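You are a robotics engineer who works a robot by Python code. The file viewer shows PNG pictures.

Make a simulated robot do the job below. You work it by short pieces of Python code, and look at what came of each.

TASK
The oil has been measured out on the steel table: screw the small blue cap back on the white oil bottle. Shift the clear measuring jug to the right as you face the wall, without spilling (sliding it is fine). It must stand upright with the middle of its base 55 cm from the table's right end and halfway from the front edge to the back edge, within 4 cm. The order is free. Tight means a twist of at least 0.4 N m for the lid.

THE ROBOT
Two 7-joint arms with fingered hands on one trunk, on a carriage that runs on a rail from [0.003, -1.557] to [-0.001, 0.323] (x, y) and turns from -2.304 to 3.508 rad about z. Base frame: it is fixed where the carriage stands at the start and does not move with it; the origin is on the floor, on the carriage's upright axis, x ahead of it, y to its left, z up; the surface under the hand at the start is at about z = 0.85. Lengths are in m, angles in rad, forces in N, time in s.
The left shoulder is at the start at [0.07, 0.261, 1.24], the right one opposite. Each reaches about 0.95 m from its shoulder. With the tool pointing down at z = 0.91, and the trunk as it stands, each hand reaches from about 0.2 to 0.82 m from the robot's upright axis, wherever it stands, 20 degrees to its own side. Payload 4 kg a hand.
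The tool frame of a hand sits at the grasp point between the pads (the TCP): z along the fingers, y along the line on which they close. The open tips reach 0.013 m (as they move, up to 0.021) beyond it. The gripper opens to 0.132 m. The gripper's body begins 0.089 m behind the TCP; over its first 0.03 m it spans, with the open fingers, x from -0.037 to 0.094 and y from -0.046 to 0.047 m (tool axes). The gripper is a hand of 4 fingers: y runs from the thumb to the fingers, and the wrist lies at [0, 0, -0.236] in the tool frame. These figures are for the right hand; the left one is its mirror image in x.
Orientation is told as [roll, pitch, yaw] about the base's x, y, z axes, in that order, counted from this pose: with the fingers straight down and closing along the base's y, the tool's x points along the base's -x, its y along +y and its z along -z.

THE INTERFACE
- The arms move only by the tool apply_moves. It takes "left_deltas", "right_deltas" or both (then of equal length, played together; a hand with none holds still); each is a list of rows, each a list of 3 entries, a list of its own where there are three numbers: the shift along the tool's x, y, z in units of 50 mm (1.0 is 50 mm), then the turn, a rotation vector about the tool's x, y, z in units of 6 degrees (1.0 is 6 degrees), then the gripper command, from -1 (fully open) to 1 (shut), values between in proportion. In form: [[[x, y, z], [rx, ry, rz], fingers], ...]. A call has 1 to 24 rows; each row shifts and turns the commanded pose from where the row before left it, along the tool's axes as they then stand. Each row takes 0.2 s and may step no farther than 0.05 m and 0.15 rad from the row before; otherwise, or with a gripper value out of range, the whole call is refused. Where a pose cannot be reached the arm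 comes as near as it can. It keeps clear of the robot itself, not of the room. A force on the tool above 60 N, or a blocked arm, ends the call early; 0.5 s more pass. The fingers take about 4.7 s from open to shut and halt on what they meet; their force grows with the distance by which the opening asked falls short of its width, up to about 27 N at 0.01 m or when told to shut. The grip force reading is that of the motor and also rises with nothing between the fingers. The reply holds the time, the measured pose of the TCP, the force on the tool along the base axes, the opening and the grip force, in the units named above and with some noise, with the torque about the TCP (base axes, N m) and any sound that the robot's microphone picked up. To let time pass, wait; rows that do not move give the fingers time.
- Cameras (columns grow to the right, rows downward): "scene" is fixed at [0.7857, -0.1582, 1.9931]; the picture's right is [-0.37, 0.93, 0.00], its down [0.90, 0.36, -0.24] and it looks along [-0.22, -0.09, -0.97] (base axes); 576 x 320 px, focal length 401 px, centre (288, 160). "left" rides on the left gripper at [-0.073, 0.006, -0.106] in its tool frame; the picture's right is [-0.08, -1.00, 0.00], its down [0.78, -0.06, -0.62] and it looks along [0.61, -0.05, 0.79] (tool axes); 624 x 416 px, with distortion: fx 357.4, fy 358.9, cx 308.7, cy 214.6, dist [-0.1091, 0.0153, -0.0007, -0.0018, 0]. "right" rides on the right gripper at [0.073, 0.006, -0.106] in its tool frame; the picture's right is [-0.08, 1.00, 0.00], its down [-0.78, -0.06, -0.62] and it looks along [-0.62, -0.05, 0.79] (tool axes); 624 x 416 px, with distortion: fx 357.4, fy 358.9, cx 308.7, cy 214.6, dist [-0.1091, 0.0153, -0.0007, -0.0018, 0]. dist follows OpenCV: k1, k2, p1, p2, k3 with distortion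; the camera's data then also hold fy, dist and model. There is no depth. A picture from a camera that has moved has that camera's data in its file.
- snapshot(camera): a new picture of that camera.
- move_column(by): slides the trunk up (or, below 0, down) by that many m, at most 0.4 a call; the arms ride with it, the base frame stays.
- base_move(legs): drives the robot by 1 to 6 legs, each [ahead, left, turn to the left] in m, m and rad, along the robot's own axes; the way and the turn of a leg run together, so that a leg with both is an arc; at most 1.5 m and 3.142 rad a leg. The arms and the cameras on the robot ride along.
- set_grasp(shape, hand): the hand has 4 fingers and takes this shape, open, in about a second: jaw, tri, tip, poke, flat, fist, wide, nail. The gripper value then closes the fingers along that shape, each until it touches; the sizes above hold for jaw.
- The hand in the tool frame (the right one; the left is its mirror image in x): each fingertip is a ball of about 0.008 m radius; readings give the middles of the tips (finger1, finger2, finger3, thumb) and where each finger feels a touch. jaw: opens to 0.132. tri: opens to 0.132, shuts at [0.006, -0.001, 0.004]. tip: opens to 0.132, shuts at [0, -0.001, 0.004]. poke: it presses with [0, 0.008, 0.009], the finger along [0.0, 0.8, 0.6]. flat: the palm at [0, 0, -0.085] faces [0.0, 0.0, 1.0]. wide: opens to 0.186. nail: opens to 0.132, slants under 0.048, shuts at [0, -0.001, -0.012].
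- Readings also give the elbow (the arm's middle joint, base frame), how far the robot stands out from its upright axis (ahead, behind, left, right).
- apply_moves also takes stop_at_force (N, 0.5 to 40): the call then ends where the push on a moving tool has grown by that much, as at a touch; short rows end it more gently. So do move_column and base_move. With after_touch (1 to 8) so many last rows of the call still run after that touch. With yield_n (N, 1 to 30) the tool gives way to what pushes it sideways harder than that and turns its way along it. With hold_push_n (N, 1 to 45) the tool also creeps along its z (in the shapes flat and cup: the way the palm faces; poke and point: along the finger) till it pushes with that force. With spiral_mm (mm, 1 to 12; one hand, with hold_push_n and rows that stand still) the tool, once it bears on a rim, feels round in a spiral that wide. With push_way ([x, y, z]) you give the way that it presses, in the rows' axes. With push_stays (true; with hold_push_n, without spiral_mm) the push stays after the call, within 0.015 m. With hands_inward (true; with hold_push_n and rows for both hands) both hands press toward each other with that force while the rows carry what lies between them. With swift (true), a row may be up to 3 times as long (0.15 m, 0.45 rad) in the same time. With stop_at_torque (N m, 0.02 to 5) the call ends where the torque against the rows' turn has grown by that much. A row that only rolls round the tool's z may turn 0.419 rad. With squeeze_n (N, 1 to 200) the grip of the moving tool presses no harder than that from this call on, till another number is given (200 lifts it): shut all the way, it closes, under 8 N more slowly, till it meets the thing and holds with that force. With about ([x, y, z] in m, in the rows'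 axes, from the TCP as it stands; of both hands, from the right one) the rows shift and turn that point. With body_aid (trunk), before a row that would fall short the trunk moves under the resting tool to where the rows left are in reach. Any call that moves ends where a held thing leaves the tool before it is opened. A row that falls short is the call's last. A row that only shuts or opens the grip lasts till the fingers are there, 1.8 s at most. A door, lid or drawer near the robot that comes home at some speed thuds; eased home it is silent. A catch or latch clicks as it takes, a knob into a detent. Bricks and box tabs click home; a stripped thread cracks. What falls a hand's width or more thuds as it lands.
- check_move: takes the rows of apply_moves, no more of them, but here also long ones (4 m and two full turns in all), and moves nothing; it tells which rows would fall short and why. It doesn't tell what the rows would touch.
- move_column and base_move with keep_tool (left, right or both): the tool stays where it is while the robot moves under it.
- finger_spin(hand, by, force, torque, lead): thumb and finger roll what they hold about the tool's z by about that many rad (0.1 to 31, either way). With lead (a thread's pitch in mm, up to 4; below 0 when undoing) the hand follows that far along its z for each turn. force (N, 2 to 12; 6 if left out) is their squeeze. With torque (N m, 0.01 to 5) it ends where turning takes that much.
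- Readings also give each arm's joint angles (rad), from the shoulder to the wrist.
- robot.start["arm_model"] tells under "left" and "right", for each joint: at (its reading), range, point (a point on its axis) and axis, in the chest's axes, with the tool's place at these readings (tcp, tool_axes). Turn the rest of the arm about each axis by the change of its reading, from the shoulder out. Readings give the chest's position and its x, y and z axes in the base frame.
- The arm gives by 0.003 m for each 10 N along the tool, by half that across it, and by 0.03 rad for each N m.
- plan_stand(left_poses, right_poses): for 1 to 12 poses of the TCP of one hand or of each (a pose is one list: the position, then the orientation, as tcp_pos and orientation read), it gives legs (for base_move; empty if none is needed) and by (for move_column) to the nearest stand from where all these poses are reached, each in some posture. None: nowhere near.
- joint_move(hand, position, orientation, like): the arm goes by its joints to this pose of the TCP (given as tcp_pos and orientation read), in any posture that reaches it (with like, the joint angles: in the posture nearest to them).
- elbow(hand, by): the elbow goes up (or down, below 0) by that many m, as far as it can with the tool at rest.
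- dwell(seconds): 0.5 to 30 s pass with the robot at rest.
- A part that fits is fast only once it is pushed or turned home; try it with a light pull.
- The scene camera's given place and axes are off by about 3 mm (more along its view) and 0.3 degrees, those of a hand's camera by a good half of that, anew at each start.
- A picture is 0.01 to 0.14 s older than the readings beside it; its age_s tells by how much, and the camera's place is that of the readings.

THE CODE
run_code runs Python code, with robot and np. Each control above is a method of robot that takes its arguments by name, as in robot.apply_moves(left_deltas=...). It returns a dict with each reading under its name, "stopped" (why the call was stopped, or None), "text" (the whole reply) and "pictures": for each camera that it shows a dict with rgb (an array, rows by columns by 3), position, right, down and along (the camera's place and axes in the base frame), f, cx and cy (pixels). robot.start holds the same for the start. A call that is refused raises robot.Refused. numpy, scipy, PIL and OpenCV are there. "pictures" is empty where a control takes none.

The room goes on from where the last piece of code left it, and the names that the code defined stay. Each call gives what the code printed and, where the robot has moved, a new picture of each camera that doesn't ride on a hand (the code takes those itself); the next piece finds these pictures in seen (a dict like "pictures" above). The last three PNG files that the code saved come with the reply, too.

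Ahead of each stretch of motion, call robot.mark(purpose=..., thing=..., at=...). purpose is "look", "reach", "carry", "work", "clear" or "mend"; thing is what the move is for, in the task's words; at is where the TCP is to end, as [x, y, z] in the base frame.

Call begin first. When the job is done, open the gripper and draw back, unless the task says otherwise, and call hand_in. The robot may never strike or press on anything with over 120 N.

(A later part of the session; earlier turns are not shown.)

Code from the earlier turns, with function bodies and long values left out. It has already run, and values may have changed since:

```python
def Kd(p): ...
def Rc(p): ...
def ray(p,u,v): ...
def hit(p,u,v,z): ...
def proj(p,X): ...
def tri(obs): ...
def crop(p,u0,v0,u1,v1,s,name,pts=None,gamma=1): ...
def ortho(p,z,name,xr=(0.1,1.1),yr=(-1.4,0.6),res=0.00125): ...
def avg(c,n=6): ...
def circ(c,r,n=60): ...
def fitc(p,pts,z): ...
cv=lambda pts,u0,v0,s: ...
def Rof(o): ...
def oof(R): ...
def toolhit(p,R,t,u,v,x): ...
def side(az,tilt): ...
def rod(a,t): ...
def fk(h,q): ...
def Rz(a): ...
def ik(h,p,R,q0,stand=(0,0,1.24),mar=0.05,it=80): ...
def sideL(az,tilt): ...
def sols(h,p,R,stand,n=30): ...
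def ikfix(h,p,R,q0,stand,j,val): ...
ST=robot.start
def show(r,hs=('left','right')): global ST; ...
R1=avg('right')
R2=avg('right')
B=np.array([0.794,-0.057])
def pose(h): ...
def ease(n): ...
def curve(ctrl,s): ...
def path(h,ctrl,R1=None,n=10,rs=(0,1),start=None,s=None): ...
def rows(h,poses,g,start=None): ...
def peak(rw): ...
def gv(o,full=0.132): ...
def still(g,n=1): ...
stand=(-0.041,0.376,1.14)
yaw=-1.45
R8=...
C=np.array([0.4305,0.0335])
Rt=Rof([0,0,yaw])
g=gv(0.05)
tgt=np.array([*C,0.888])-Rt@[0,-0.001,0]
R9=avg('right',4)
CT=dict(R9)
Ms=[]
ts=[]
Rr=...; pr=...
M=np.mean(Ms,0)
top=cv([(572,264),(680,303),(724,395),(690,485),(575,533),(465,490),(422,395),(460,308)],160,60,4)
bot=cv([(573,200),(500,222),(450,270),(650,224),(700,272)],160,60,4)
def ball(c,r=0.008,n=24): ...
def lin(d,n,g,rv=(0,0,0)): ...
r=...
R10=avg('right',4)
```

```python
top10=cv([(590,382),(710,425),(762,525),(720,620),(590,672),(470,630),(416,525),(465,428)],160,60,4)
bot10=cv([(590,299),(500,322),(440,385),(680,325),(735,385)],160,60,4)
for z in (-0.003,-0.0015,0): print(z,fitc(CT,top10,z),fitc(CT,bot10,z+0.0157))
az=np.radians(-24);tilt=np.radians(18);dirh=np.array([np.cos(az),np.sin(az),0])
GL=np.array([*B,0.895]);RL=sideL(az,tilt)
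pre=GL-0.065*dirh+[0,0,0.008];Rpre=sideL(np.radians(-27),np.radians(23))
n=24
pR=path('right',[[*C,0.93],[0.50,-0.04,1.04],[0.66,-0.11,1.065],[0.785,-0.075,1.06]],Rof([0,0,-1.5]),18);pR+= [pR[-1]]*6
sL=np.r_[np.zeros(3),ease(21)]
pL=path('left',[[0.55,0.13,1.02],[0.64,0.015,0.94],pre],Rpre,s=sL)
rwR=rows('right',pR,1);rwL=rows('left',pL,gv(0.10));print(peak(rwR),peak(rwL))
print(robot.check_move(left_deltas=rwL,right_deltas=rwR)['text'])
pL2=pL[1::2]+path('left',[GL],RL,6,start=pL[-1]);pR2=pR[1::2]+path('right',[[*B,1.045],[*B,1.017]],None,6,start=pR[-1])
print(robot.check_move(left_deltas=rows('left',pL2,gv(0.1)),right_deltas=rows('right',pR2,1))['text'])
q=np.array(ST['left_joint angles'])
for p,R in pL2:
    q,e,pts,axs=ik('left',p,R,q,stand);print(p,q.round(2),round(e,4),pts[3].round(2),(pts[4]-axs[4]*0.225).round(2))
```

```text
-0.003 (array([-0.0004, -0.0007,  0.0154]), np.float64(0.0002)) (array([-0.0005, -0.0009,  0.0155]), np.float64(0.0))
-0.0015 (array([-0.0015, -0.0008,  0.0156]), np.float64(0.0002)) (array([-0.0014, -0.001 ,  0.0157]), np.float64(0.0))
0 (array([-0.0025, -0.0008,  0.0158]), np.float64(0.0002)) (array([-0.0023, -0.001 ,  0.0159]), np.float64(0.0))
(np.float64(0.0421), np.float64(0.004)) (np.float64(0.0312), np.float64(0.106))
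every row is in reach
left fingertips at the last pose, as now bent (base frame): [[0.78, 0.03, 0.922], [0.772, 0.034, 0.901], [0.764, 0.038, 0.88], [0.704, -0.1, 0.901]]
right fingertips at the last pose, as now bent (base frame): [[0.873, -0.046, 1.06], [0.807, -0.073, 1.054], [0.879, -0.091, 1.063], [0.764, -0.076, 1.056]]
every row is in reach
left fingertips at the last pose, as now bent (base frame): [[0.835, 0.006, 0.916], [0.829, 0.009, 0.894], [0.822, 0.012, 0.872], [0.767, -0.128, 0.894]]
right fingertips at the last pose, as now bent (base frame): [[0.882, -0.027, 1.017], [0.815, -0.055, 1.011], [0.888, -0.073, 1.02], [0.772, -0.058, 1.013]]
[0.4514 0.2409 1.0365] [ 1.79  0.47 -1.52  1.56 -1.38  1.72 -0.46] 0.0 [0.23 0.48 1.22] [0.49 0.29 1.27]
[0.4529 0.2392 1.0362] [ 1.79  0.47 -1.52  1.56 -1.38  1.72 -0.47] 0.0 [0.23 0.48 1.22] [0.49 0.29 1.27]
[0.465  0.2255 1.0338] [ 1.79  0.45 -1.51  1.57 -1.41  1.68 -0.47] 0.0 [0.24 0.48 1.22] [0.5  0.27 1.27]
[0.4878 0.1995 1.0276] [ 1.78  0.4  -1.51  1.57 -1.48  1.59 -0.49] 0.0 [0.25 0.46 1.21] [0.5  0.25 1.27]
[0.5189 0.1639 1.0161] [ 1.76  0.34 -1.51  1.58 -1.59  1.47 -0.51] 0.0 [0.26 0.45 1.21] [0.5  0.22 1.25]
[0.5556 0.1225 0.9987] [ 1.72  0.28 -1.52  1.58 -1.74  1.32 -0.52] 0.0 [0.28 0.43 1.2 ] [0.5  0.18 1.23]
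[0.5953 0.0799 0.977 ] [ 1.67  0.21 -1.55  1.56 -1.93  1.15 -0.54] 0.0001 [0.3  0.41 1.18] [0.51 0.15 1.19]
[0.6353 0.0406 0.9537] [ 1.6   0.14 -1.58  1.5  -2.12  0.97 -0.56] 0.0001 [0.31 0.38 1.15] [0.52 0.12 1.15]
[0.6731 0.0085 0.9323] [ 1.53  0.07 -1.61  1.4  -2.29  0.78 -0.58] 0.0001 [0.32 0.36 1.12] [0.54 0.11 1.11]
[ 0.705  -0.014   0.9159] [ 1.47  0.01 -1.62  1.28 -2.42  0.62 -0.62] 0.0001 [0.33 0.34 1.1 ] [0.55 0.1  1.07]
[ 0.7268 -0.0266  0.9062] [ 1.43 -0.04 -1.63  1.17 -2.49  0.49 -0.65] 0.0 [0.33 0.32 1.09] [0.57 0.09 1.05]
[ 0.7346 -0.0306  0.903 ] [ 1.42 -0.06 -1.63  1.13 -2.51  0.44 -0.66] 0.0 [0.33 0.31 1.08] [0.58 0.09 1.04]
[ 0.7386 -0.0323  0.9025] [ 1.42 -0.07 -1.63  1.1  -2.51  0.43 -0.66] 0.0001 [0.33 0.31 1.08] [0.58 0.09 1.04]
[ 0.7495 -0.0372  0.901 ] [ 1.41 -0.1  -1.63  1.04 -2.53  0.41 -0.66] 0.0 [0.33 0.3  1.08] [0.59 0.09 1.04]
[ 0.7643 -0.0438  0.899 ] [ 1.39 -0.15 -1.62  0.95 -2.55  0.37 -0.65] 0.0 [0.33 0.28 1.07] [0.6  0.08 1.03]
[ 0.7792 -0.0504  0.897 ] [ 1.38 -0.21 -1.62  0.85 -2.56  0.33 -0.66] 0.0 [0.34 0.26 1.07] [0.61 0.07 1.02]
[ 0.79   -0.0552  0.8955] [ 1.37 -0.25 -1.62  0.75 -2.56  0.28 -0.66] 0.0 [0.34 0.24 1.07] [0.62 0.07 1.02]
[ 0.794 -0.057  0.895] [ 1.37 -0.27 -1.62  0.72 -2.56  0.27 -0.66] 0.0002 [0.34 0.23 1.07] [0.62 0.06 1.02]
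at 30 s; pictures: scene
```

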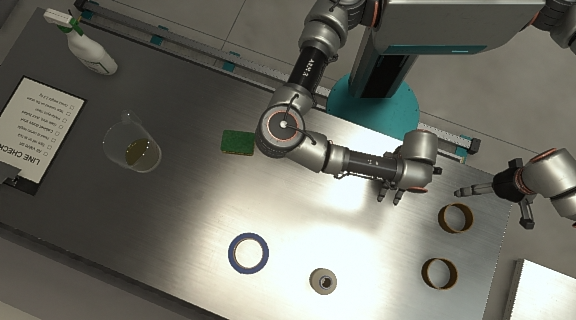

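```python
robot.mark(purpose='carry',thing='small blue cap',at=[0.785,-0.075,1.06])
r=robot.apply_moves(left_deltas=rwL,right_deltas=rwR);show(r);print(r['left_fingertips'],r['right_fingertips'])
R11=avg('right',4);L11=avg('left',4)
BP=np.r_[circ([*B,0.85],0.031),circ([*B,0.955],0.031),circ([*B,1.0165],0.0132,30)]
crop(R11,0,0,624,416,2,'a.png',pts=proj(R11,BP))
crop(L11,0,0,624,416,2,'b.png',pts=proj(L11,BP))
```

```text
t 35.2 stopped None [0.0003, -0.0409, 0.378] [0.0005, -0.0419, 1.1411]
left tcp_pos=[0.7341, -0.0312, 0.9031] orientation=[0.004, -1.17, -0.471] contact_force=[0.2, 0.1, 0.0] wrist_torque=[0.01, 0.0, 0.0] opening=0.0961 grip_force=0.0 joint angles=[1.414, -0.061, -1.627, 1.122, -2.513, 0.447, -0.661] elbow=[0.3323, 0.3117, 1.0827]
right tcp_pos=[0.7858, -0.0751, 1.059] orientation=[0.0, 0.004, -1.498] contact_force=[0.7, 0.3, -0.4] wrist_torque=[0.0, 0.01, -0.01] opening=0.027 grip_force=12.4 joint angles=[1.838, 0.482, -1.691, 0.641, -1.429, 1.761, -2.679] elbow=[0.5258, -0.268, 1.2267]
  > right_touch: [-, [0.0001, 0.0155, 0.0055], -, [-0.0001, -0.0148, 0.0028]]
  > left joints allow a turn about the tool's z of: [3.491, -2.793]
  > right joints allow a turn about the tool's z of: [5.585, -0.175]
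[[-0.0224, 0.0565, 0.004], [0.0, 0.0575, 0.0058], [0.0227, 0.0565, 0.0056], [0.0, -0.0602, 0.003]] [[0.023, 0.0866, -0.0004], [0.0005, 0.0214, 0.0049], [-0.0223, 0.0779, 0.0041], [-0.0005, -0.0216, 0.0024]]
at 35 s; pictures: scene, a.png, b.png
```

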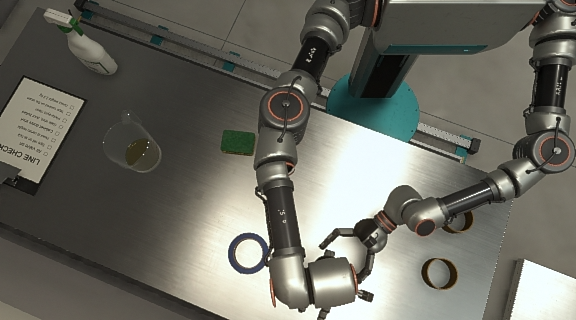

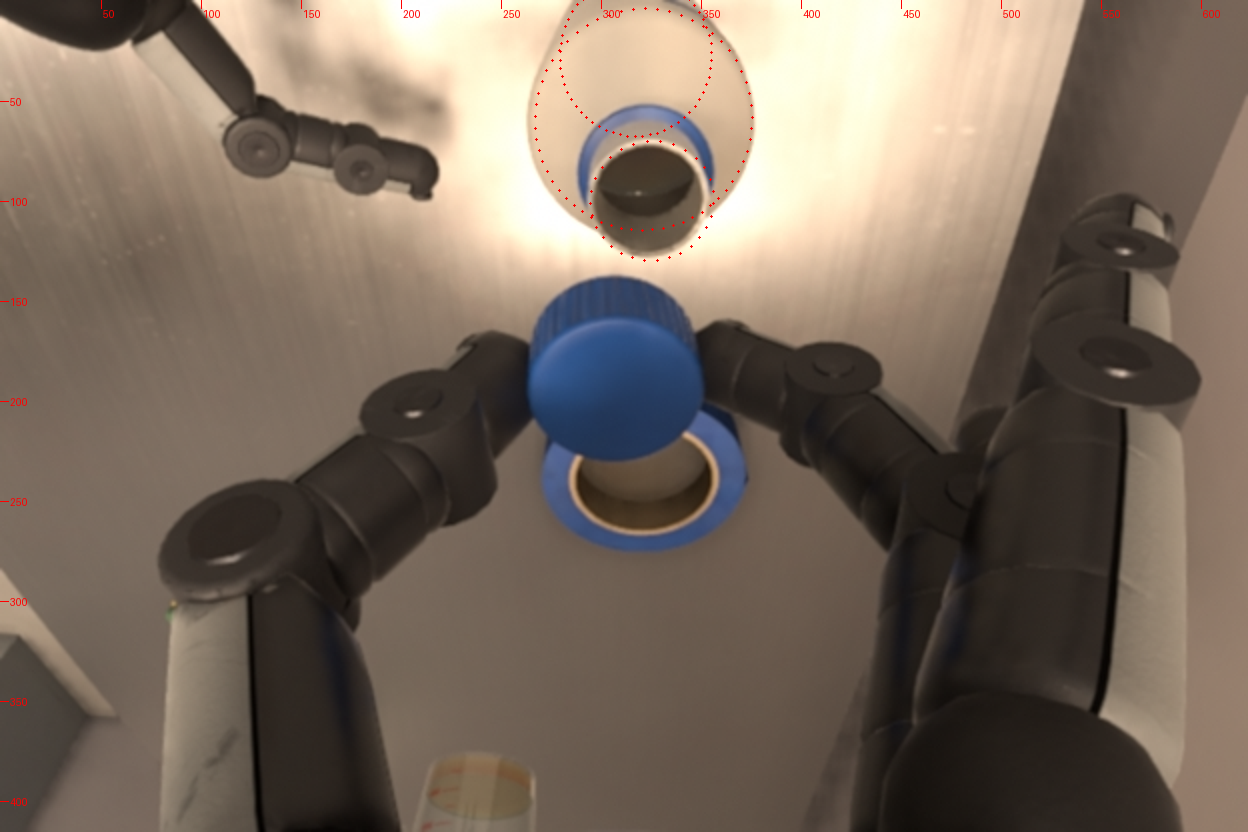

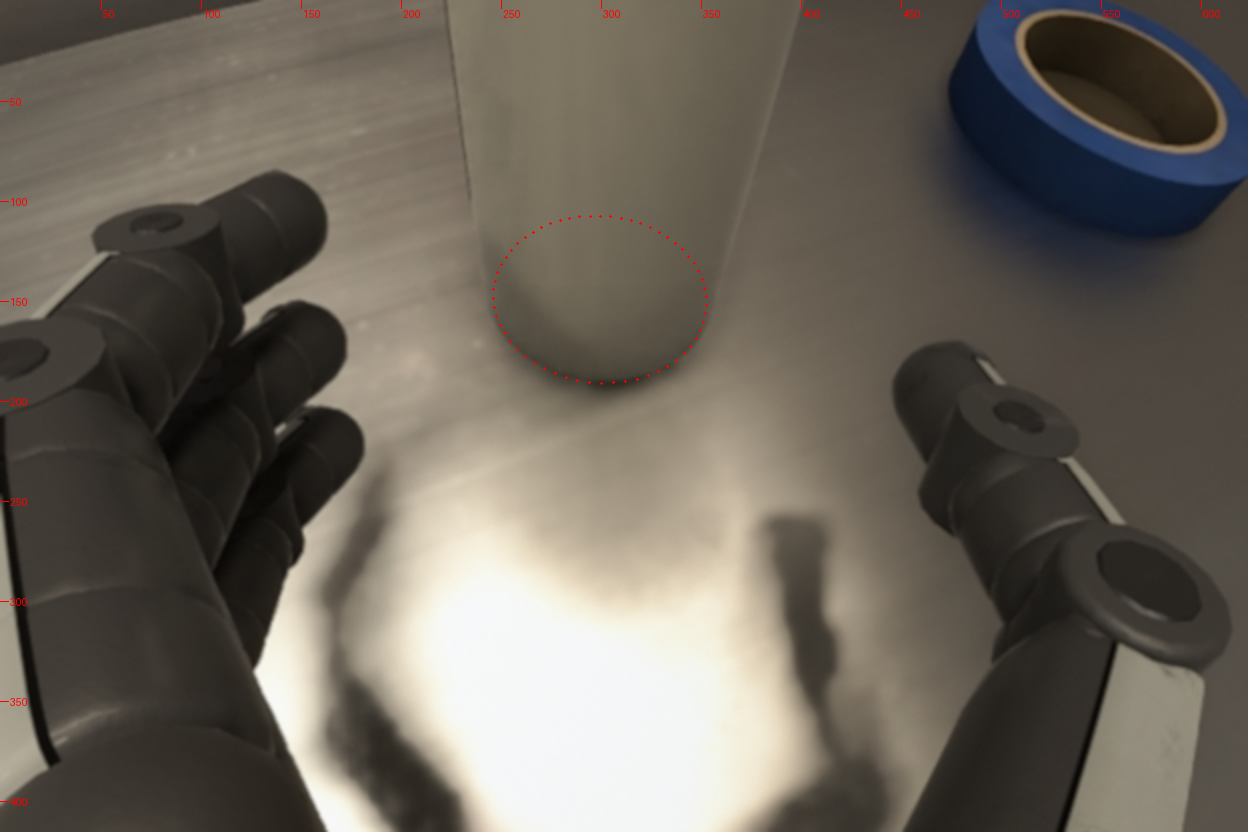

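```python
GL=np.array([0.7935,-0.057,0.895])-RL@[0,-0.001,0]
robot.mark(purpose='reach',thing='white oil bottle',at=GL.tolist())
r=robot.apply_moves(left_deltas=rows('left',path('left',[GL],RL,8),[gv(0.10)]*5+[gv(0.082)]*3));show(r)
if r['stopped'] is None and np.linalg.norm(pose('left')[0]-GL)<0.005:
    r=robot.apply_moves(left_deltas=still(1),squeeze_n=22);show(r);print(r['left_fingertips'],r['right_fingertips'])
R12=avg('right',5);L12=avg('left',2)
crop(R12,0,0,624,416,2,'a.png',pts=proj(R12,BP))
crop(R12,240,30,400,250,5,'b.png')
crop(L12,0,0,624,416,2,'c.png',pts=proj(L12,BP))
```

```text
t 37.2 stopped None [0.0003, -0.0408, 0.378] [0.0004, -0.0419, 1.1411]
left tcp_pos=[0.7937, -0.0563, 0.8957] orientation=[-0.006, -1.258, -0.417] contact_force=[-1.0, 0.2, -0.3] wrist_torque=[-0.01, 0.02, 0.01] opening=0.0827 grip_force=0.0 joint angles=[1.367, -0.276, -1.628, 0.702, -2.527, 0.248, -0.695] elbow=[0.3366, 0.2297, 1.0661]
right tcp_pos=[0.7858, -0.0751, 1.059] orientation=[0.0, 0.004, -1.498] contact_force=[-0.8, -0.1, -0.1] wrist_torque=[0.03, 0.01, -0.04] opening=0.027 grip_force=12.0 joint angles=[1.838, 0.482, -1.691, 0.641, -1.429, 1.761, -2.679] elbow=[0.5258, -0.268, 1.2267]
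  > right_touch: [-, [0.0001, 0.0144, 0.0049], -, [-0.0004, -0.0143, 0.0036]]
  > left joints allow a turn about the tool's z of: [3.316, -1.92]
t 39.2 stopped None [0.0003, -0.0409, 0.378] [0.0005, -0.042, 1.1411]
left tcp_pos=[0.7937, -0.0567, 0.8956] orientation=[-0.006, -1.257, -0.419] contact_force=[0.9, -0.1, 0.3] wrist_torque=[-0.01, -0.01, 0.02] opening=0.0548 grip_force=21.7 joint angles=[1.367, -0.276, -1.63, 0.702, -2.525, 0.248, -0.695] elbow=[0.3366, 0.2297, 1.0661]
right tcp_pos=[0.7859, -0.0753, 1.0589] orientation=[0.0, 0.004, -1.498] contact_force=[0.5, 0.4, -0.5] wrist_torque=[-0.03, -0.01, -0.01] opening=0.027 grip_force=12.1 joint angles=[1.838, 0.482, -1.691, 0.641, -1.428, 1.761, -2.679] elbow=[0.5258, -0.268, 1.2267]
  > left_mean force: [0.5, -0.04, -0.06]
  > left_touch: [[-0.0218, 0.0267, 0.0028], [-0.0009, 0.0292, 0.0048], [0.0232, 0.0281, 0.0065], [0.0001, -0.0319, 0.003]]
  > right_mean force: [-0.08, 0.16, -0.15]
  > right_touch: [-, [-0.0002, 0.0148, 0.0049], -, [0.0007, -0.0148, 0.0031]]
  > left joints allow a turn about the tool's z of: [3.316, -1.92]
[[-0.023, 0.032, 0.0054], [-0.0003, 0.0354, 0.0048], [0.0228, 0.034, 0.005], [-0.0002, -0.0388, 0.0038]] [[0.023, 0.0866, -0.0004], [0.0005, 0.0214, 0.0049], [-0.0223, 0.0779, 0.0041], [-0.0005, -0.0216, 0.0024]]
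at 39 s; pictures: scene, a.png, b.png, c.png
```

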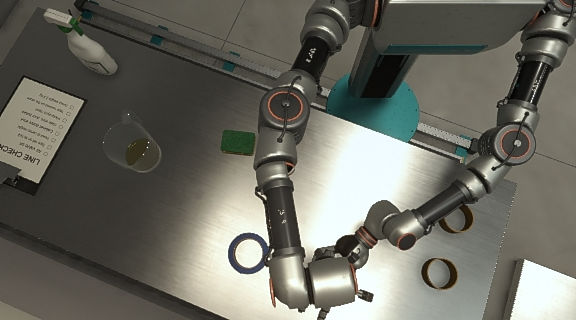

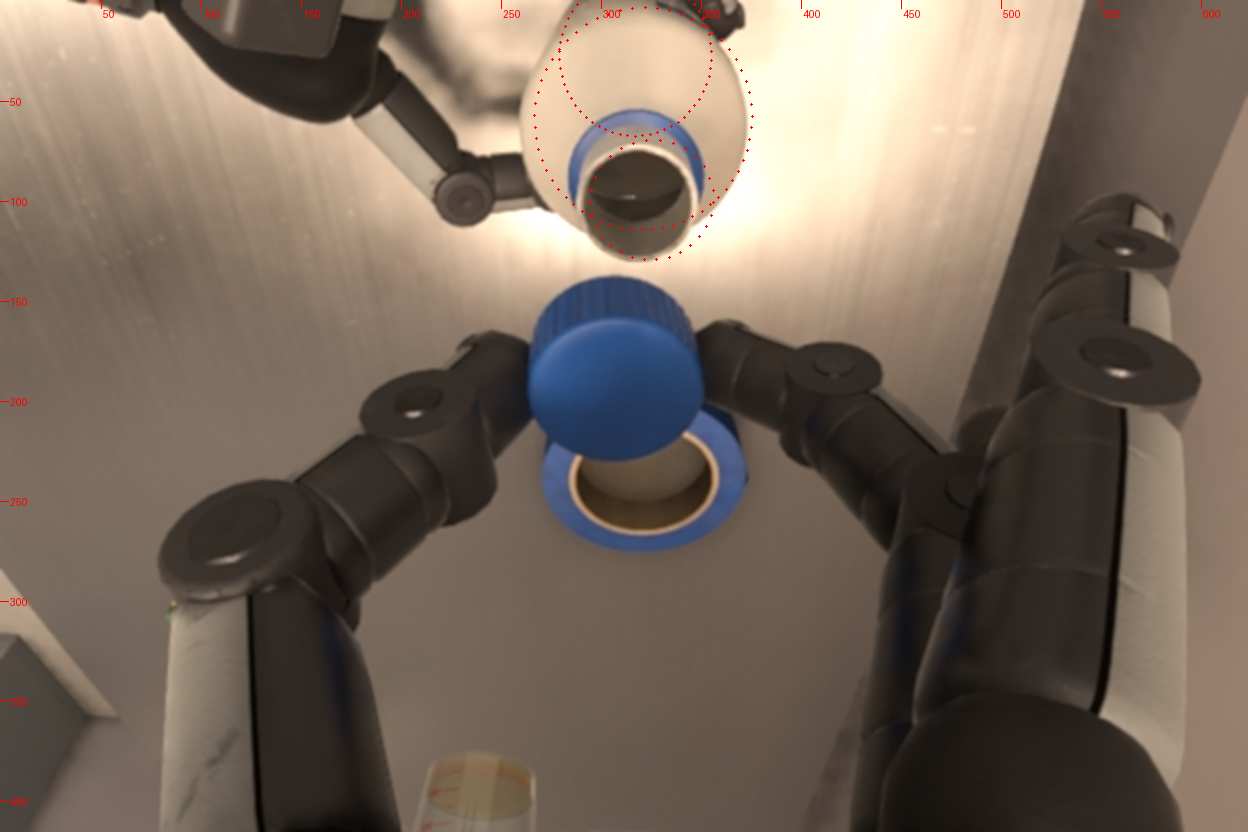

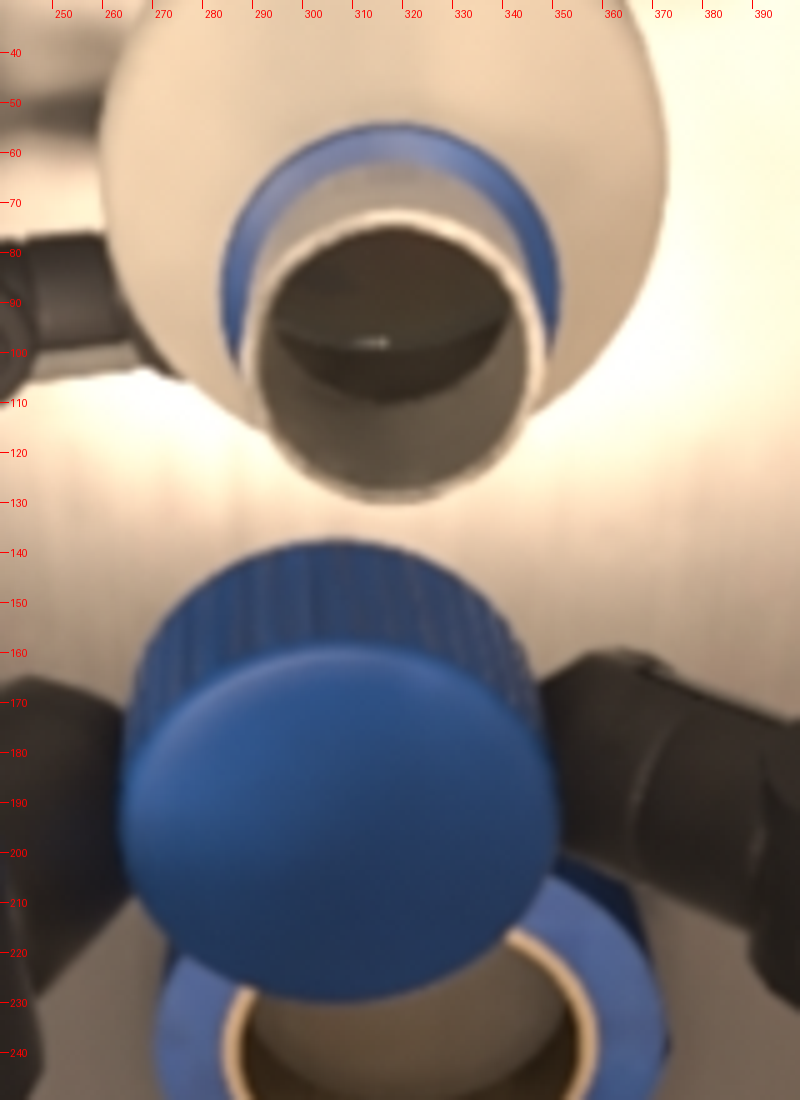

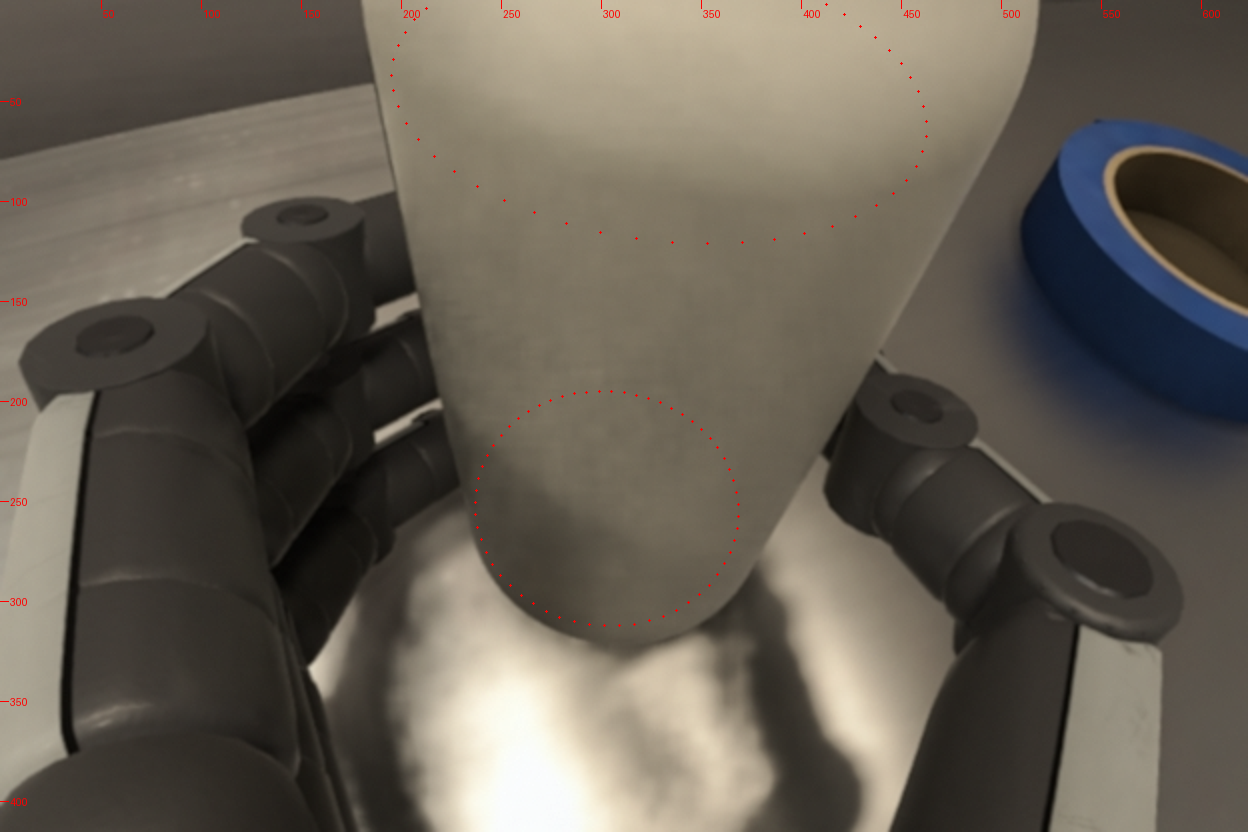

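```python
mouth=cv([(395,208),(490,240),(546,350),(510,455),(395,505),(285,460),(241,355),(290,250)],240,30,5)
collar=cv([(390,122),(480,150),(545,225),(561,290),(300,148),(240,215),(221,285)],240,30,5)
ctop=cv([(345,642),(480,690),(559,820),(500,940),(340,1003),(180,945),(119,825),(190,700)],240,30,5)
cbot=cv([(340,539),(230,570),(160,635),(450,572),(515,640)],240,30,5)
for z in (1.013,1.0165,1.02): print(z,fitc(R12,mouth,z),fitc(R12,collar,z-0.015),fitc(R12,collar,z-0.018))
for z in (1.060,1.062,1.064): print(z,fitc(R12,ctop,z),fitc(R12,cbot,z-0.0157))
print(tri([(R1,327.3,309.8),(R2,331.3,395),(R11,324,98.5)]))
print(R12['position'],pose('right'))
```

```text
1.013 (array([ 0.791 , -0.0589,  0.0134]), np.float64(0.0001)) (array([ 0.7909, -0.0581,  0.016 ]), np.float64(0.0001)) (array([ 0.791 , -0.0591,  0.0163]), np.float64(0.0002))
1.0165 (array([ 0.7909, -0.0576,  0.0131]), np.float64(0.0001)) (array([ 0.7909, -0.0569,  0.0157]), np.float64(0.0001)) (array([ 0.7909, -0.0579,  0.016 ]), np.float64(0.0001))
1.02 (array([ 0.7909, -0.0563,  0.0128]), np.float64(0.0001)) (array([ 0.7908, -0.0558,  0.0154]), np.float64(0.0001)) (array([ 0.7908, -0.0568,  0.0156]), np.float64(0.0001))
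1.06 (array([ 0.7862, -0.0766,  0.0156]), np.float64(0.0004)) (array([ 0.786 , -0.0764,  0.0155]), np.float64(0.0002))
1.062 (array([ 0.7862, -0.0752,  0.0153]), np.float64(0.0004)) (array([ 0.786 , -0.0752,  0.0153]), np.float64(0.0002))
1.064 (array([ 0.7862, -0.0738,  0.015 ]), np.float64(0.0004)) (array([ 0.786, -0.074,  0.015]), np.float64(0.0002))
(array([ 0.7938, -0.0569,  1.016 ]), [array([ 0.8, -0.2]), array([ 0. , -0.2]), array([1.2, 2.1])])
[ 0.7869 -0.0026  1.166 ] (array([ 0.7859, -0.0753,  1.0589]), array([[-0.0727,  0.9974, -0.0003],
       [ 0.9973,  0.0727,  0.004 ],
       [ 0.004 ,  0.    , -1.    ]]))
at 39 s; pictures: none, as the robot has not moved
```

```python
p0,Ra=pose('right');tg=p0+[0.0048,0.0182,-0.0243]
robot.mark(purpose='carry',thing='small blue cap',at=[tg[0],tg[1],1.02])
r=robot.apply_moves(right_deltas=rows('right',path('right',[tg+[0,0,0.018],tg],None,6),1));show(r,['right'])
R13=avg('right',5)
crop(R13,230,60,390,250,6,'a.png',pts=proj(R13,circ([0.7909,-0.0577,1.016],0.0131,30)))
crop(R13,0,0,624,416,2,'b.png')
```

```text
t 40.7 stopped None [0.0003, -0.0409, 0.378] [0.0005, -0.042, 1.1411]
right tcp_pos=[0.7904, -0.0566, 1.0349] orientation=[0.0, 0.004, -1.498] contact_force=[0.7, 0.4, -0.5] wrist_torque=[0.01, -0.02, 0.0] opening=0.027 grip_force=11.5 joint angles=[1.798, 0.44, -1.691, 0.602, -1.431, 1.724, -2.677] elbow=[0.5276, -0.2497, 1.2155]
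  > left_touch: [[-0.0213, 0.0277, 0.0025], [0.0003, 0.0292, 0.0053], [0.0227, 0.029, 0.0053], [0.0001, -0.0321, 0.0036]]
  > right_touch: [-, [0.0006, 0.0148, 0.0052], -, [-0.0001, -0.0148, 0.003]]
  > right joints allow a turn about the tool's z of: [5.585, -0.175]
at 41 s; pictures: scene, a.png, b.png
```

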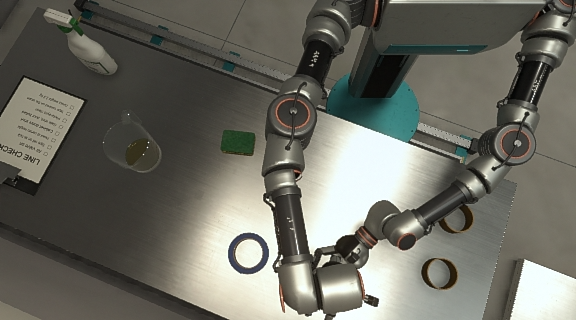

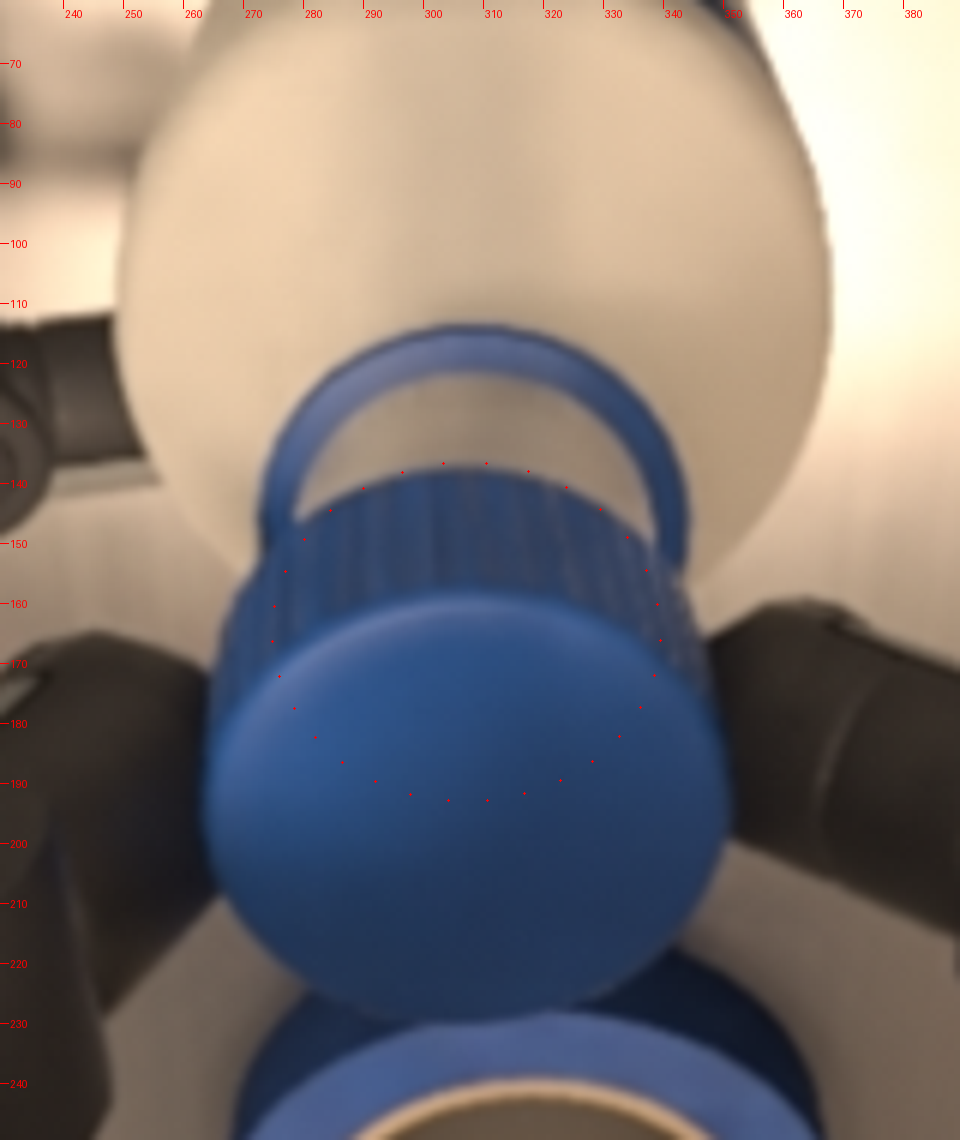

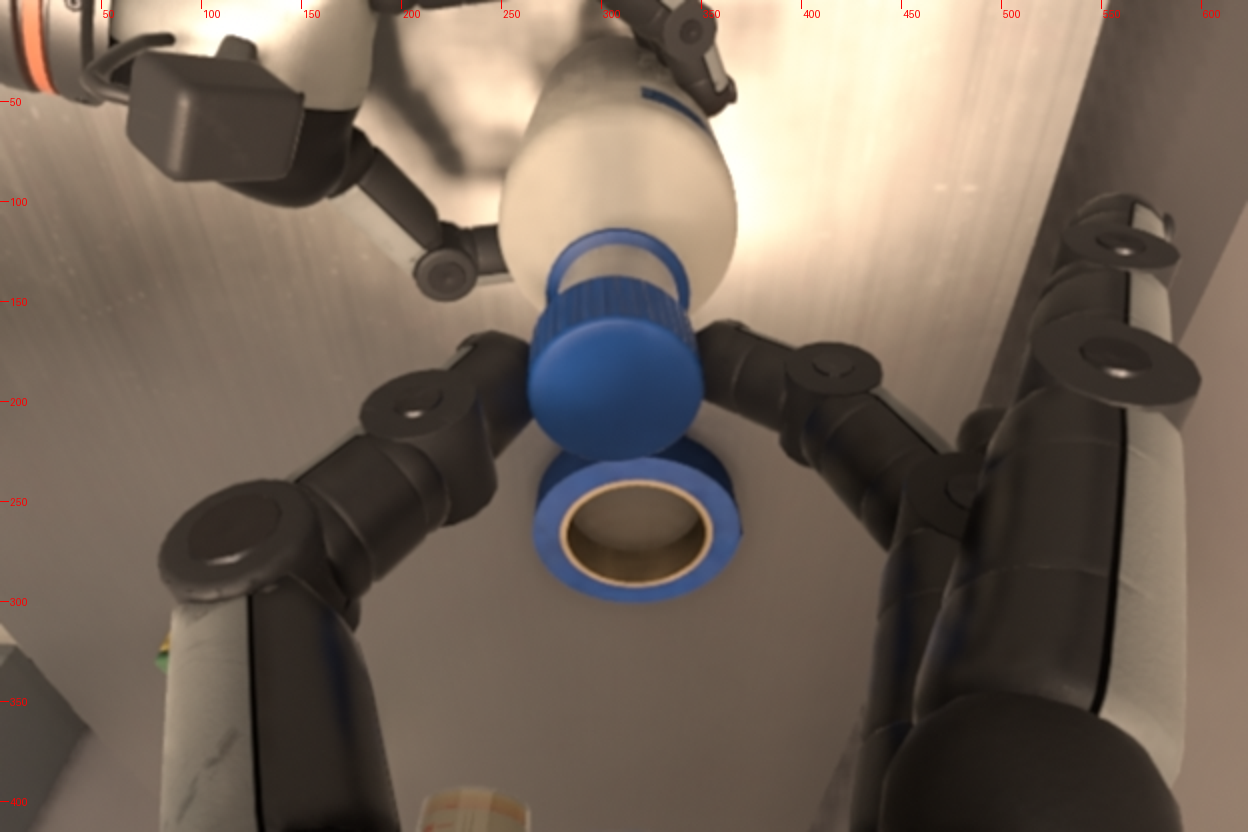

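```python
collar13=cv([(470,323),(580,352),(660,425),(690,520),(370,350),(290,420),(258,510)],230,60,6)
for z in (0.997,0.9995,1.002): print(z,fitc(R13,collar13,z),fitc(R12,collar,z))
zc=R13['position'][2]-(1.166-1.061);print(zc,fitc(R13,ctop,zc),fitc(R13,cbot,zc-0.0157))
r=robot.apply_moves(right_deltas=[[[0,0,0.002/0.05],[0,0,0],1]]*10,stop_at_force=3.5);show(r)
R14=avg('right',4)
crop(R14,230,60,390,250,6,'a.png',pts=ctop+cbot)
```

```text
0.997 (array([ 0.7914, -0.0593,  0.0162]), np.float64(0.0002)) (array([ 0.791 , -0.0584,  0.0161]), np.float64(0.0002))
0.9995 (array([ 0.7914, -0.058 ,  0.0159]), np.float64(0.0002)) (array([ 0.7909, -0.0576,  0.0159]), np.float64(0.0001))
1.002 (array([ 0.7914, -0.0567,  0.0156]), np.float64(0.0002)) (array([ 0.7908, -0.0568,  0.0156]), np.float64(0.0001))
1.0373 (array([ 0.791 , -0.0578,  0.0155]), np.float64(0.0004)) (array([ 0.7908, -0.0577,  0.0154]), np.float64(0.0002))
t 43.3 stopped stopped in row 10 (right hand): the force on the tool changed by as much as was asked; the commanded pose now lies on the row's line, as far along as the tool got [0.0003, -0.0408, 0.378] [0.0003, -0.042, 1.1411]
left tcp_pos=[0.7934, -0.0564, 0.8956] orientation=[-0.006, -1.255, -0.419] contact_force=[-0.2, 0.5, 0.9] wrist_torque=[0.04, 0.05, 0.02] opening=0.0548 grip_force=22.2 joint angles=[1.367, -0.276, -1.63, 0.703, -2.525, 0.25, -0.695] elbow=[0.3357, 0.2321, 1.0676]
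right tcp_pos=[0.7901, -0.0566, 1.0209] orientation=[0.002, 0.004, -1.498] contact_force=[0.7, 0.1, 1.4] wrist_torque=[-0.04, -0.07, -0.01] opening=0.0269 grip_force=11.9 joint angles=[1.775, 0.452, -1.689, 0.627, -1.436, 1.7, -2.665] elbow=[0.5294, -0.2541, 1.2073]
  > left_touch: [[-0.0217, 0.0273, 0.0017], [-0.0002, 0.0284, 0.0058], [0.024, 0.029, 0.0067], [-0.0001, -0.0321, 0.0028]]
  > right_touch: [-, [0.0005, 0.0154, 0.0036], -, [0.0, -0.0149, 0.0034]]
  > right joints allow a turn about the tool's z of: [5.585, -0.349]
  > stopped in row 10 (right hand): the force on the tool changed by as much as was asked; the commanded pose now lies on the row's line, as far along as the tool got
at 43 s; pictures: scene, a.png
```

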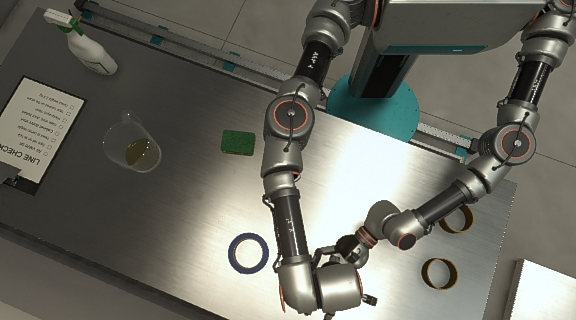

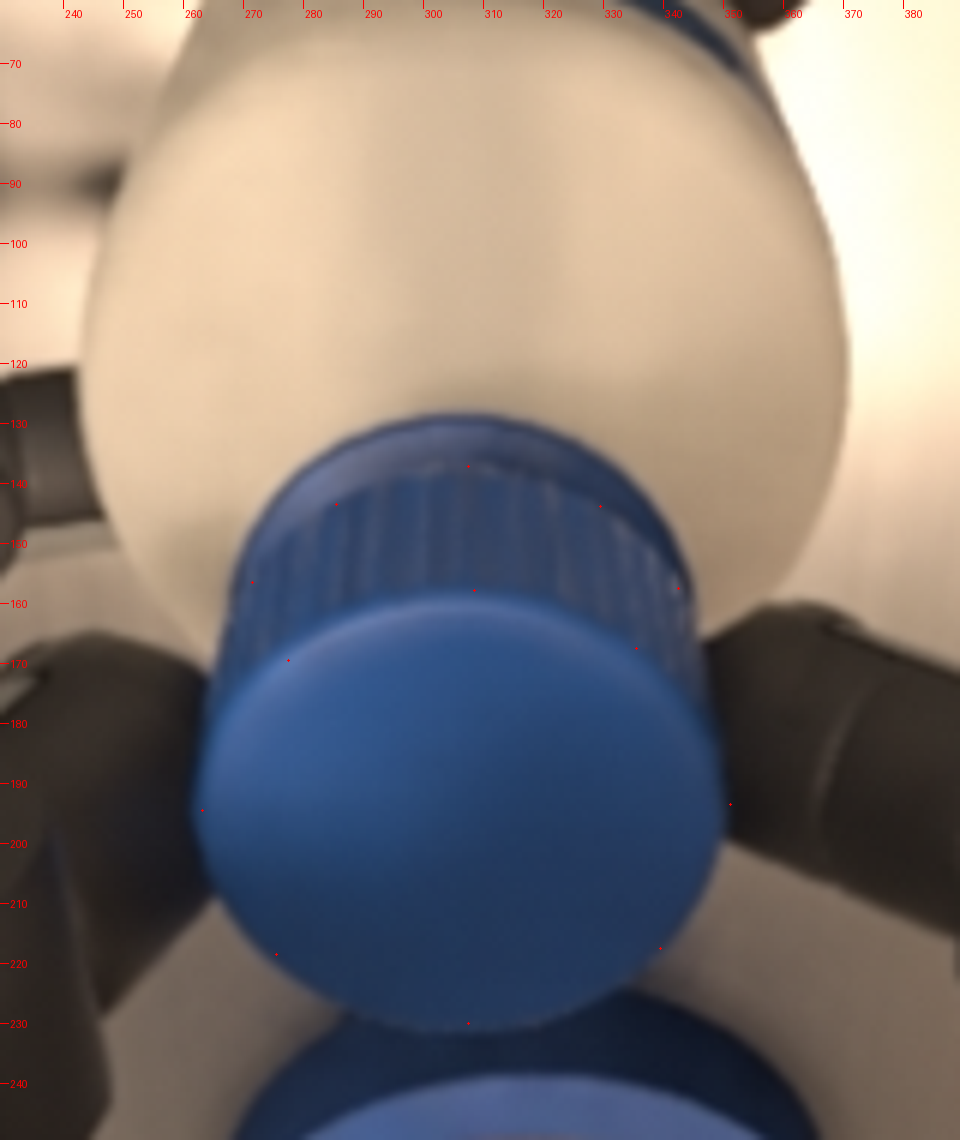

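```python
p0,Ra=pose('right')
robot.mark(purpose='work',thing='small blue cap',at=[p0[0],p0[1],p0[2]-0.002])
r=robot.apply_moves(right_deltas=lin([0,0,0],14,1,rv=[0,0,2.7]),hold_push_n=3,stop_at_torque=0.25);show(r);print(r['right_fingertips'])
R15=avg('right',4);print(R14['position'],R15['position'])
crop(R15,230,60,390,250,6,'a.png',pts=ctop+cbot)
crop(R15,0,0,624,416,2,'b.png')
```

```text
t 46.6 stopped None [0.0003, -0.0409, 0.378] [0.0002, -0.042, 1.1411]
left tcp_pos=[0.7932, -0.0565, 0.8956] orientation=[-0.003, -1.255, -0.42] contact_force=[0.2, 0.0, -0.2] wrist_torque=[0.02, 0.06, -0.06] opening=0.0548 grip_force=22.1 joint angles=[1.368, -0.276, -1.632, 0.703, -2.524, 0.248, -0.695] elbow=[0.3348, 0.2307, 1.0668]
right tcp_pos=[0.7906, -0.0553, 1.0181] orientation=[0.002, 0.0, 2.078] contact_force=[0.5, -0.4, 2.9] wrist_torque=[-0.05, 0.01, 0.02] opening=0.0269 grip_force=11.7 joint angles=[1.777, 0.45, -1.703, 0.627, -1.428, 1.696, 0.044] elbow=[0.5283, -0.2579, 1.2049]
  > left_touch: [[-0.0223, 0.027, 0.0028], [0.0001, 0.0292, 0.0049], [0.0225, 0.0286, 0.0066], [0.0, -0.0321, 0.0034]]
  > right_touch: [-, [-0.0008, 0.0156, 0.0033], -, [0.0002, -0.0154, 0.0022]]
  > right joints allow a turn about the tool's z of: [2.967, -2.967]
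[[0.023, 0.0866, -0.0004], [0.0007, 0.019, 0.0042], [-0.0223, 0.0779, 0.0041], [-0.0005, -0.0216, 0.0024]]
[0.7916 0.0148 1.127 ] [ 0.8221 -0.1229  1.1241]
at 47 s; pictures: scene, a.png, b.png
```

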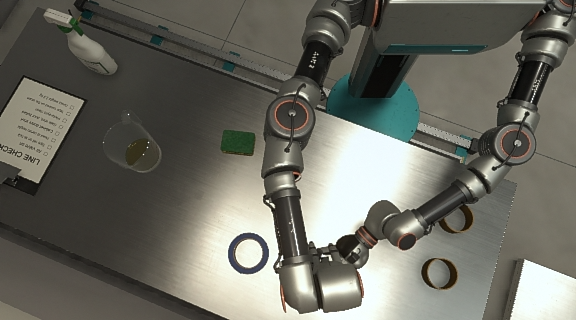

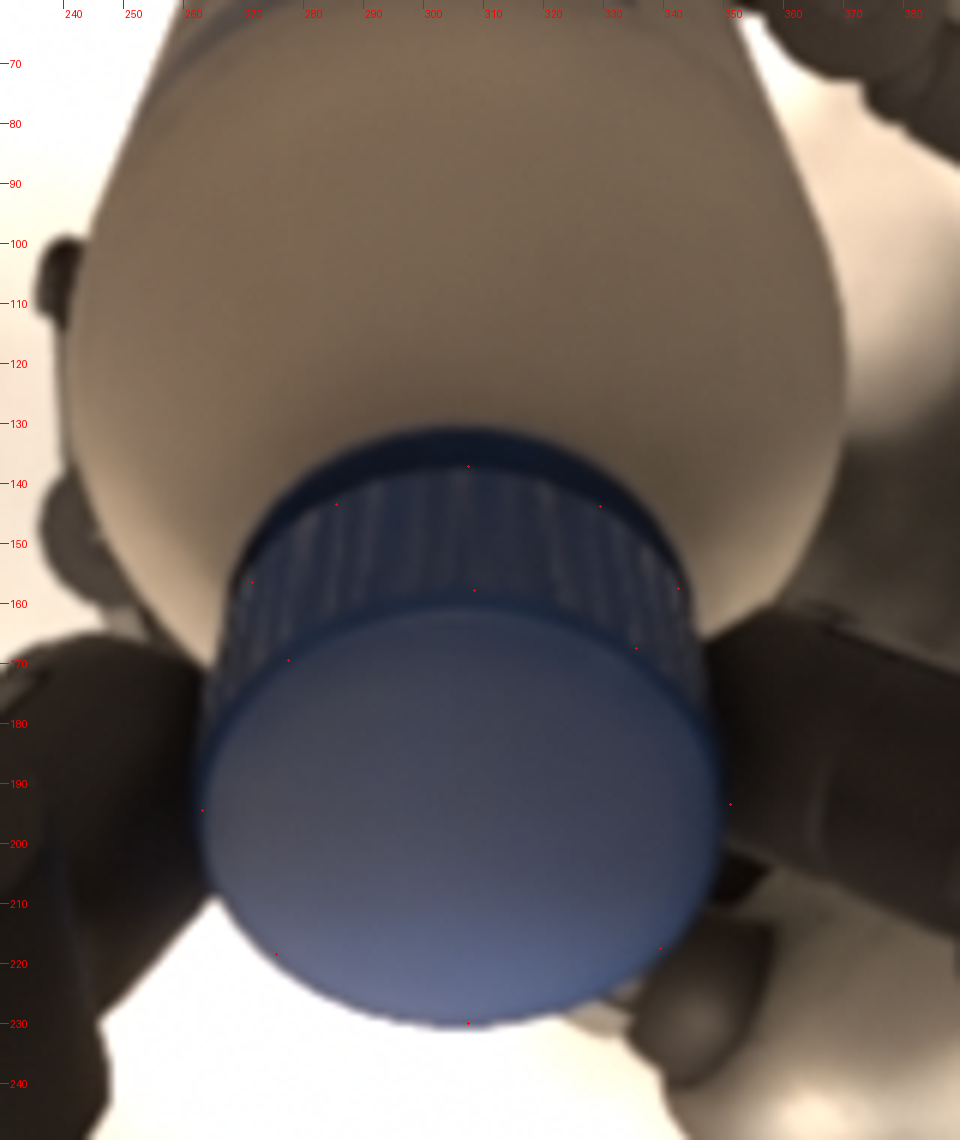

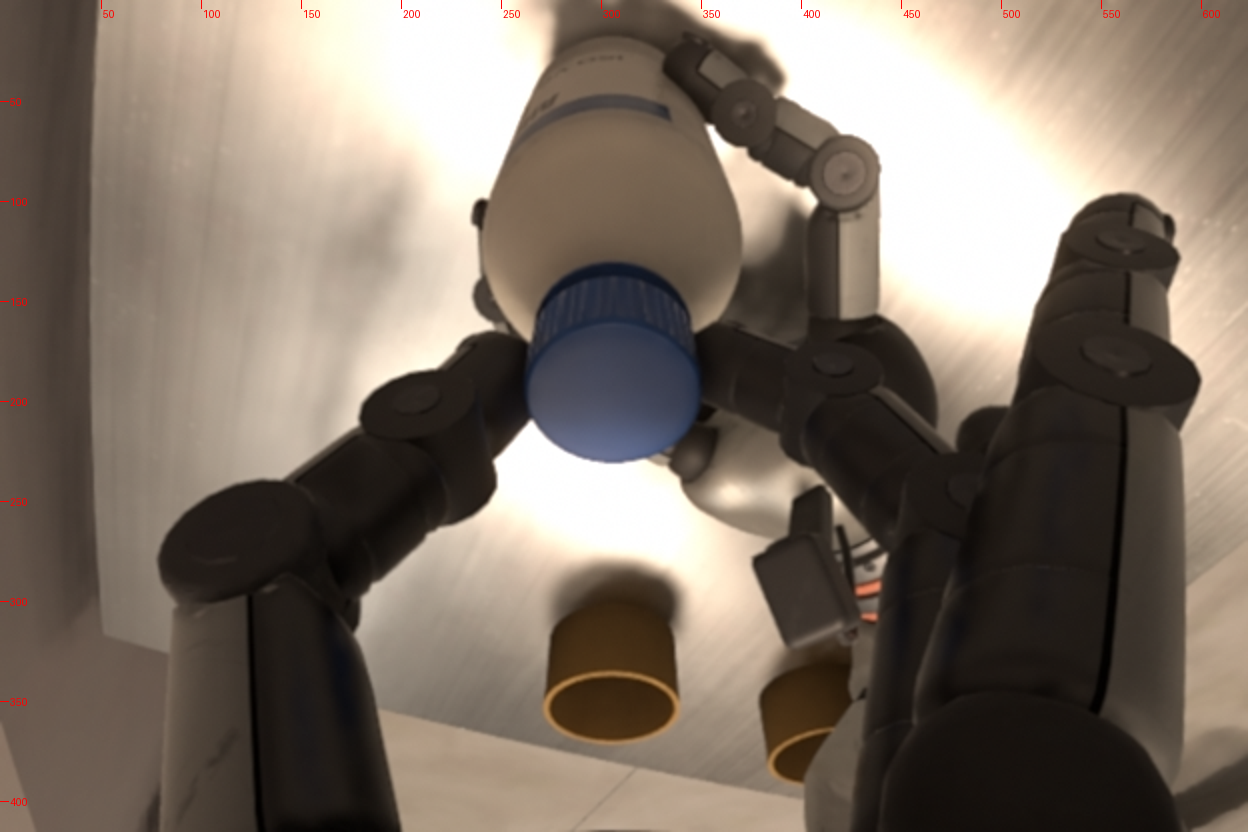

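```python
g=gv(0.046)
p0,Ra=pose('right')
robot.mark(purpose='work',thing='small blue cap',at=[p0[0],p0[1],p0[2]-0.001])
r=robot.apply_moves(right_deltas=still(g)+lin([0,0,0],11,g,rv=[0,0,-2.8]));show(r,['right']);print(r['right_fingertips'])
R16=avg('right',3)
crop(R16,200,60,420,250,5,'a.png',pts=ctop+cbot)
if r['stopped'] is None:
    r=robot.apply_moves(right_deltas=still(1),squeeze_n=25);show(r,['right']);print(r['right_fingertips'])
    R17=avg('right',3)
    crop(R17,200,60,420,250,5,'b.png',pts=ctop+cbot)
```

```text
t 50.3 stopped None [0.0003, -0.0409, 0.378] [0.0005, -0.042, 1.1411]
right tcp_pos=[0.7903, -0.0567, 1.017] orientation=[-0.001, 0.002, -1.399] contact_force=[-1.0, -0.2, -1.0] wrist_torque=[-0.03, 0.01, 0.02] opening=0.046 grip_force=0.1 joint angles=[1.756, 0.45, -1.637, 0.621, -1.482, 1.716, -2.763] elbow=[0.533, -0.2546, 1.2039]
  > left_touch: [[-0.0218, 0.0265, 0.0033], [-0.0002, 0.0289, 0.0057], [0.0235, 0.0289, 0.0059], [0.0003, -0.0317, 0.0023]]
  > right joints allow a turn about the tool's z of: [5.76, -0.175]
[[0.0228, 0.1014, -0.012], [0.0, 0.0297, 0.0053], [-0.0224, 0.1015, -0.0096], [0.0002, -0.0324, 0.004]]
t 52.8 stopped None [0.0003, -0.0409, 0.378] [0.0007, -0.042, 1.1411]
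right tcp_pos=[0.7902, -0.057, 1.0171] orientation=[-0.002, 0.002, -1.404] contact_force=[0.4, -0.3, 0.2] wrist_torque=[0.02, -0.04, 0.0] opening=0.0274 grip_force=24.7 joint angles=[1.758, 0.452, -1.637, 0.627, -1.482, 1.716, -2.758] elbow=[0.5305, -0.2587, 1.2024]
  > left_mean force: [-0.04, -0.15, 0.1]
  > left_touch: [[-0.0222, 0.0274, 0.0033], [0.0, 0.0291, 0.0049], [0.023, 0.0285, 0.0055], [-0.0001, -0.0319, 0.003]]
  > right_mean force: [-0.05, -0.12, -0.13]
  > right_touch: [-, [-0.0003, 0.0159, 0.0041], -, [-0.0011, -0.0148, 0.0025]]
  > right joints allow a turn about the tool's z of: [5.76, -0.175]
[[0.0228, 0.0838, 0.0025], [0.0004, 0.0209, 0.0039], [-0.0232, 0.0836, 0.0019], [0.0001, -0.0214, 0.0028]]
at 53 s; pictures: scene, a.png, b.png
```

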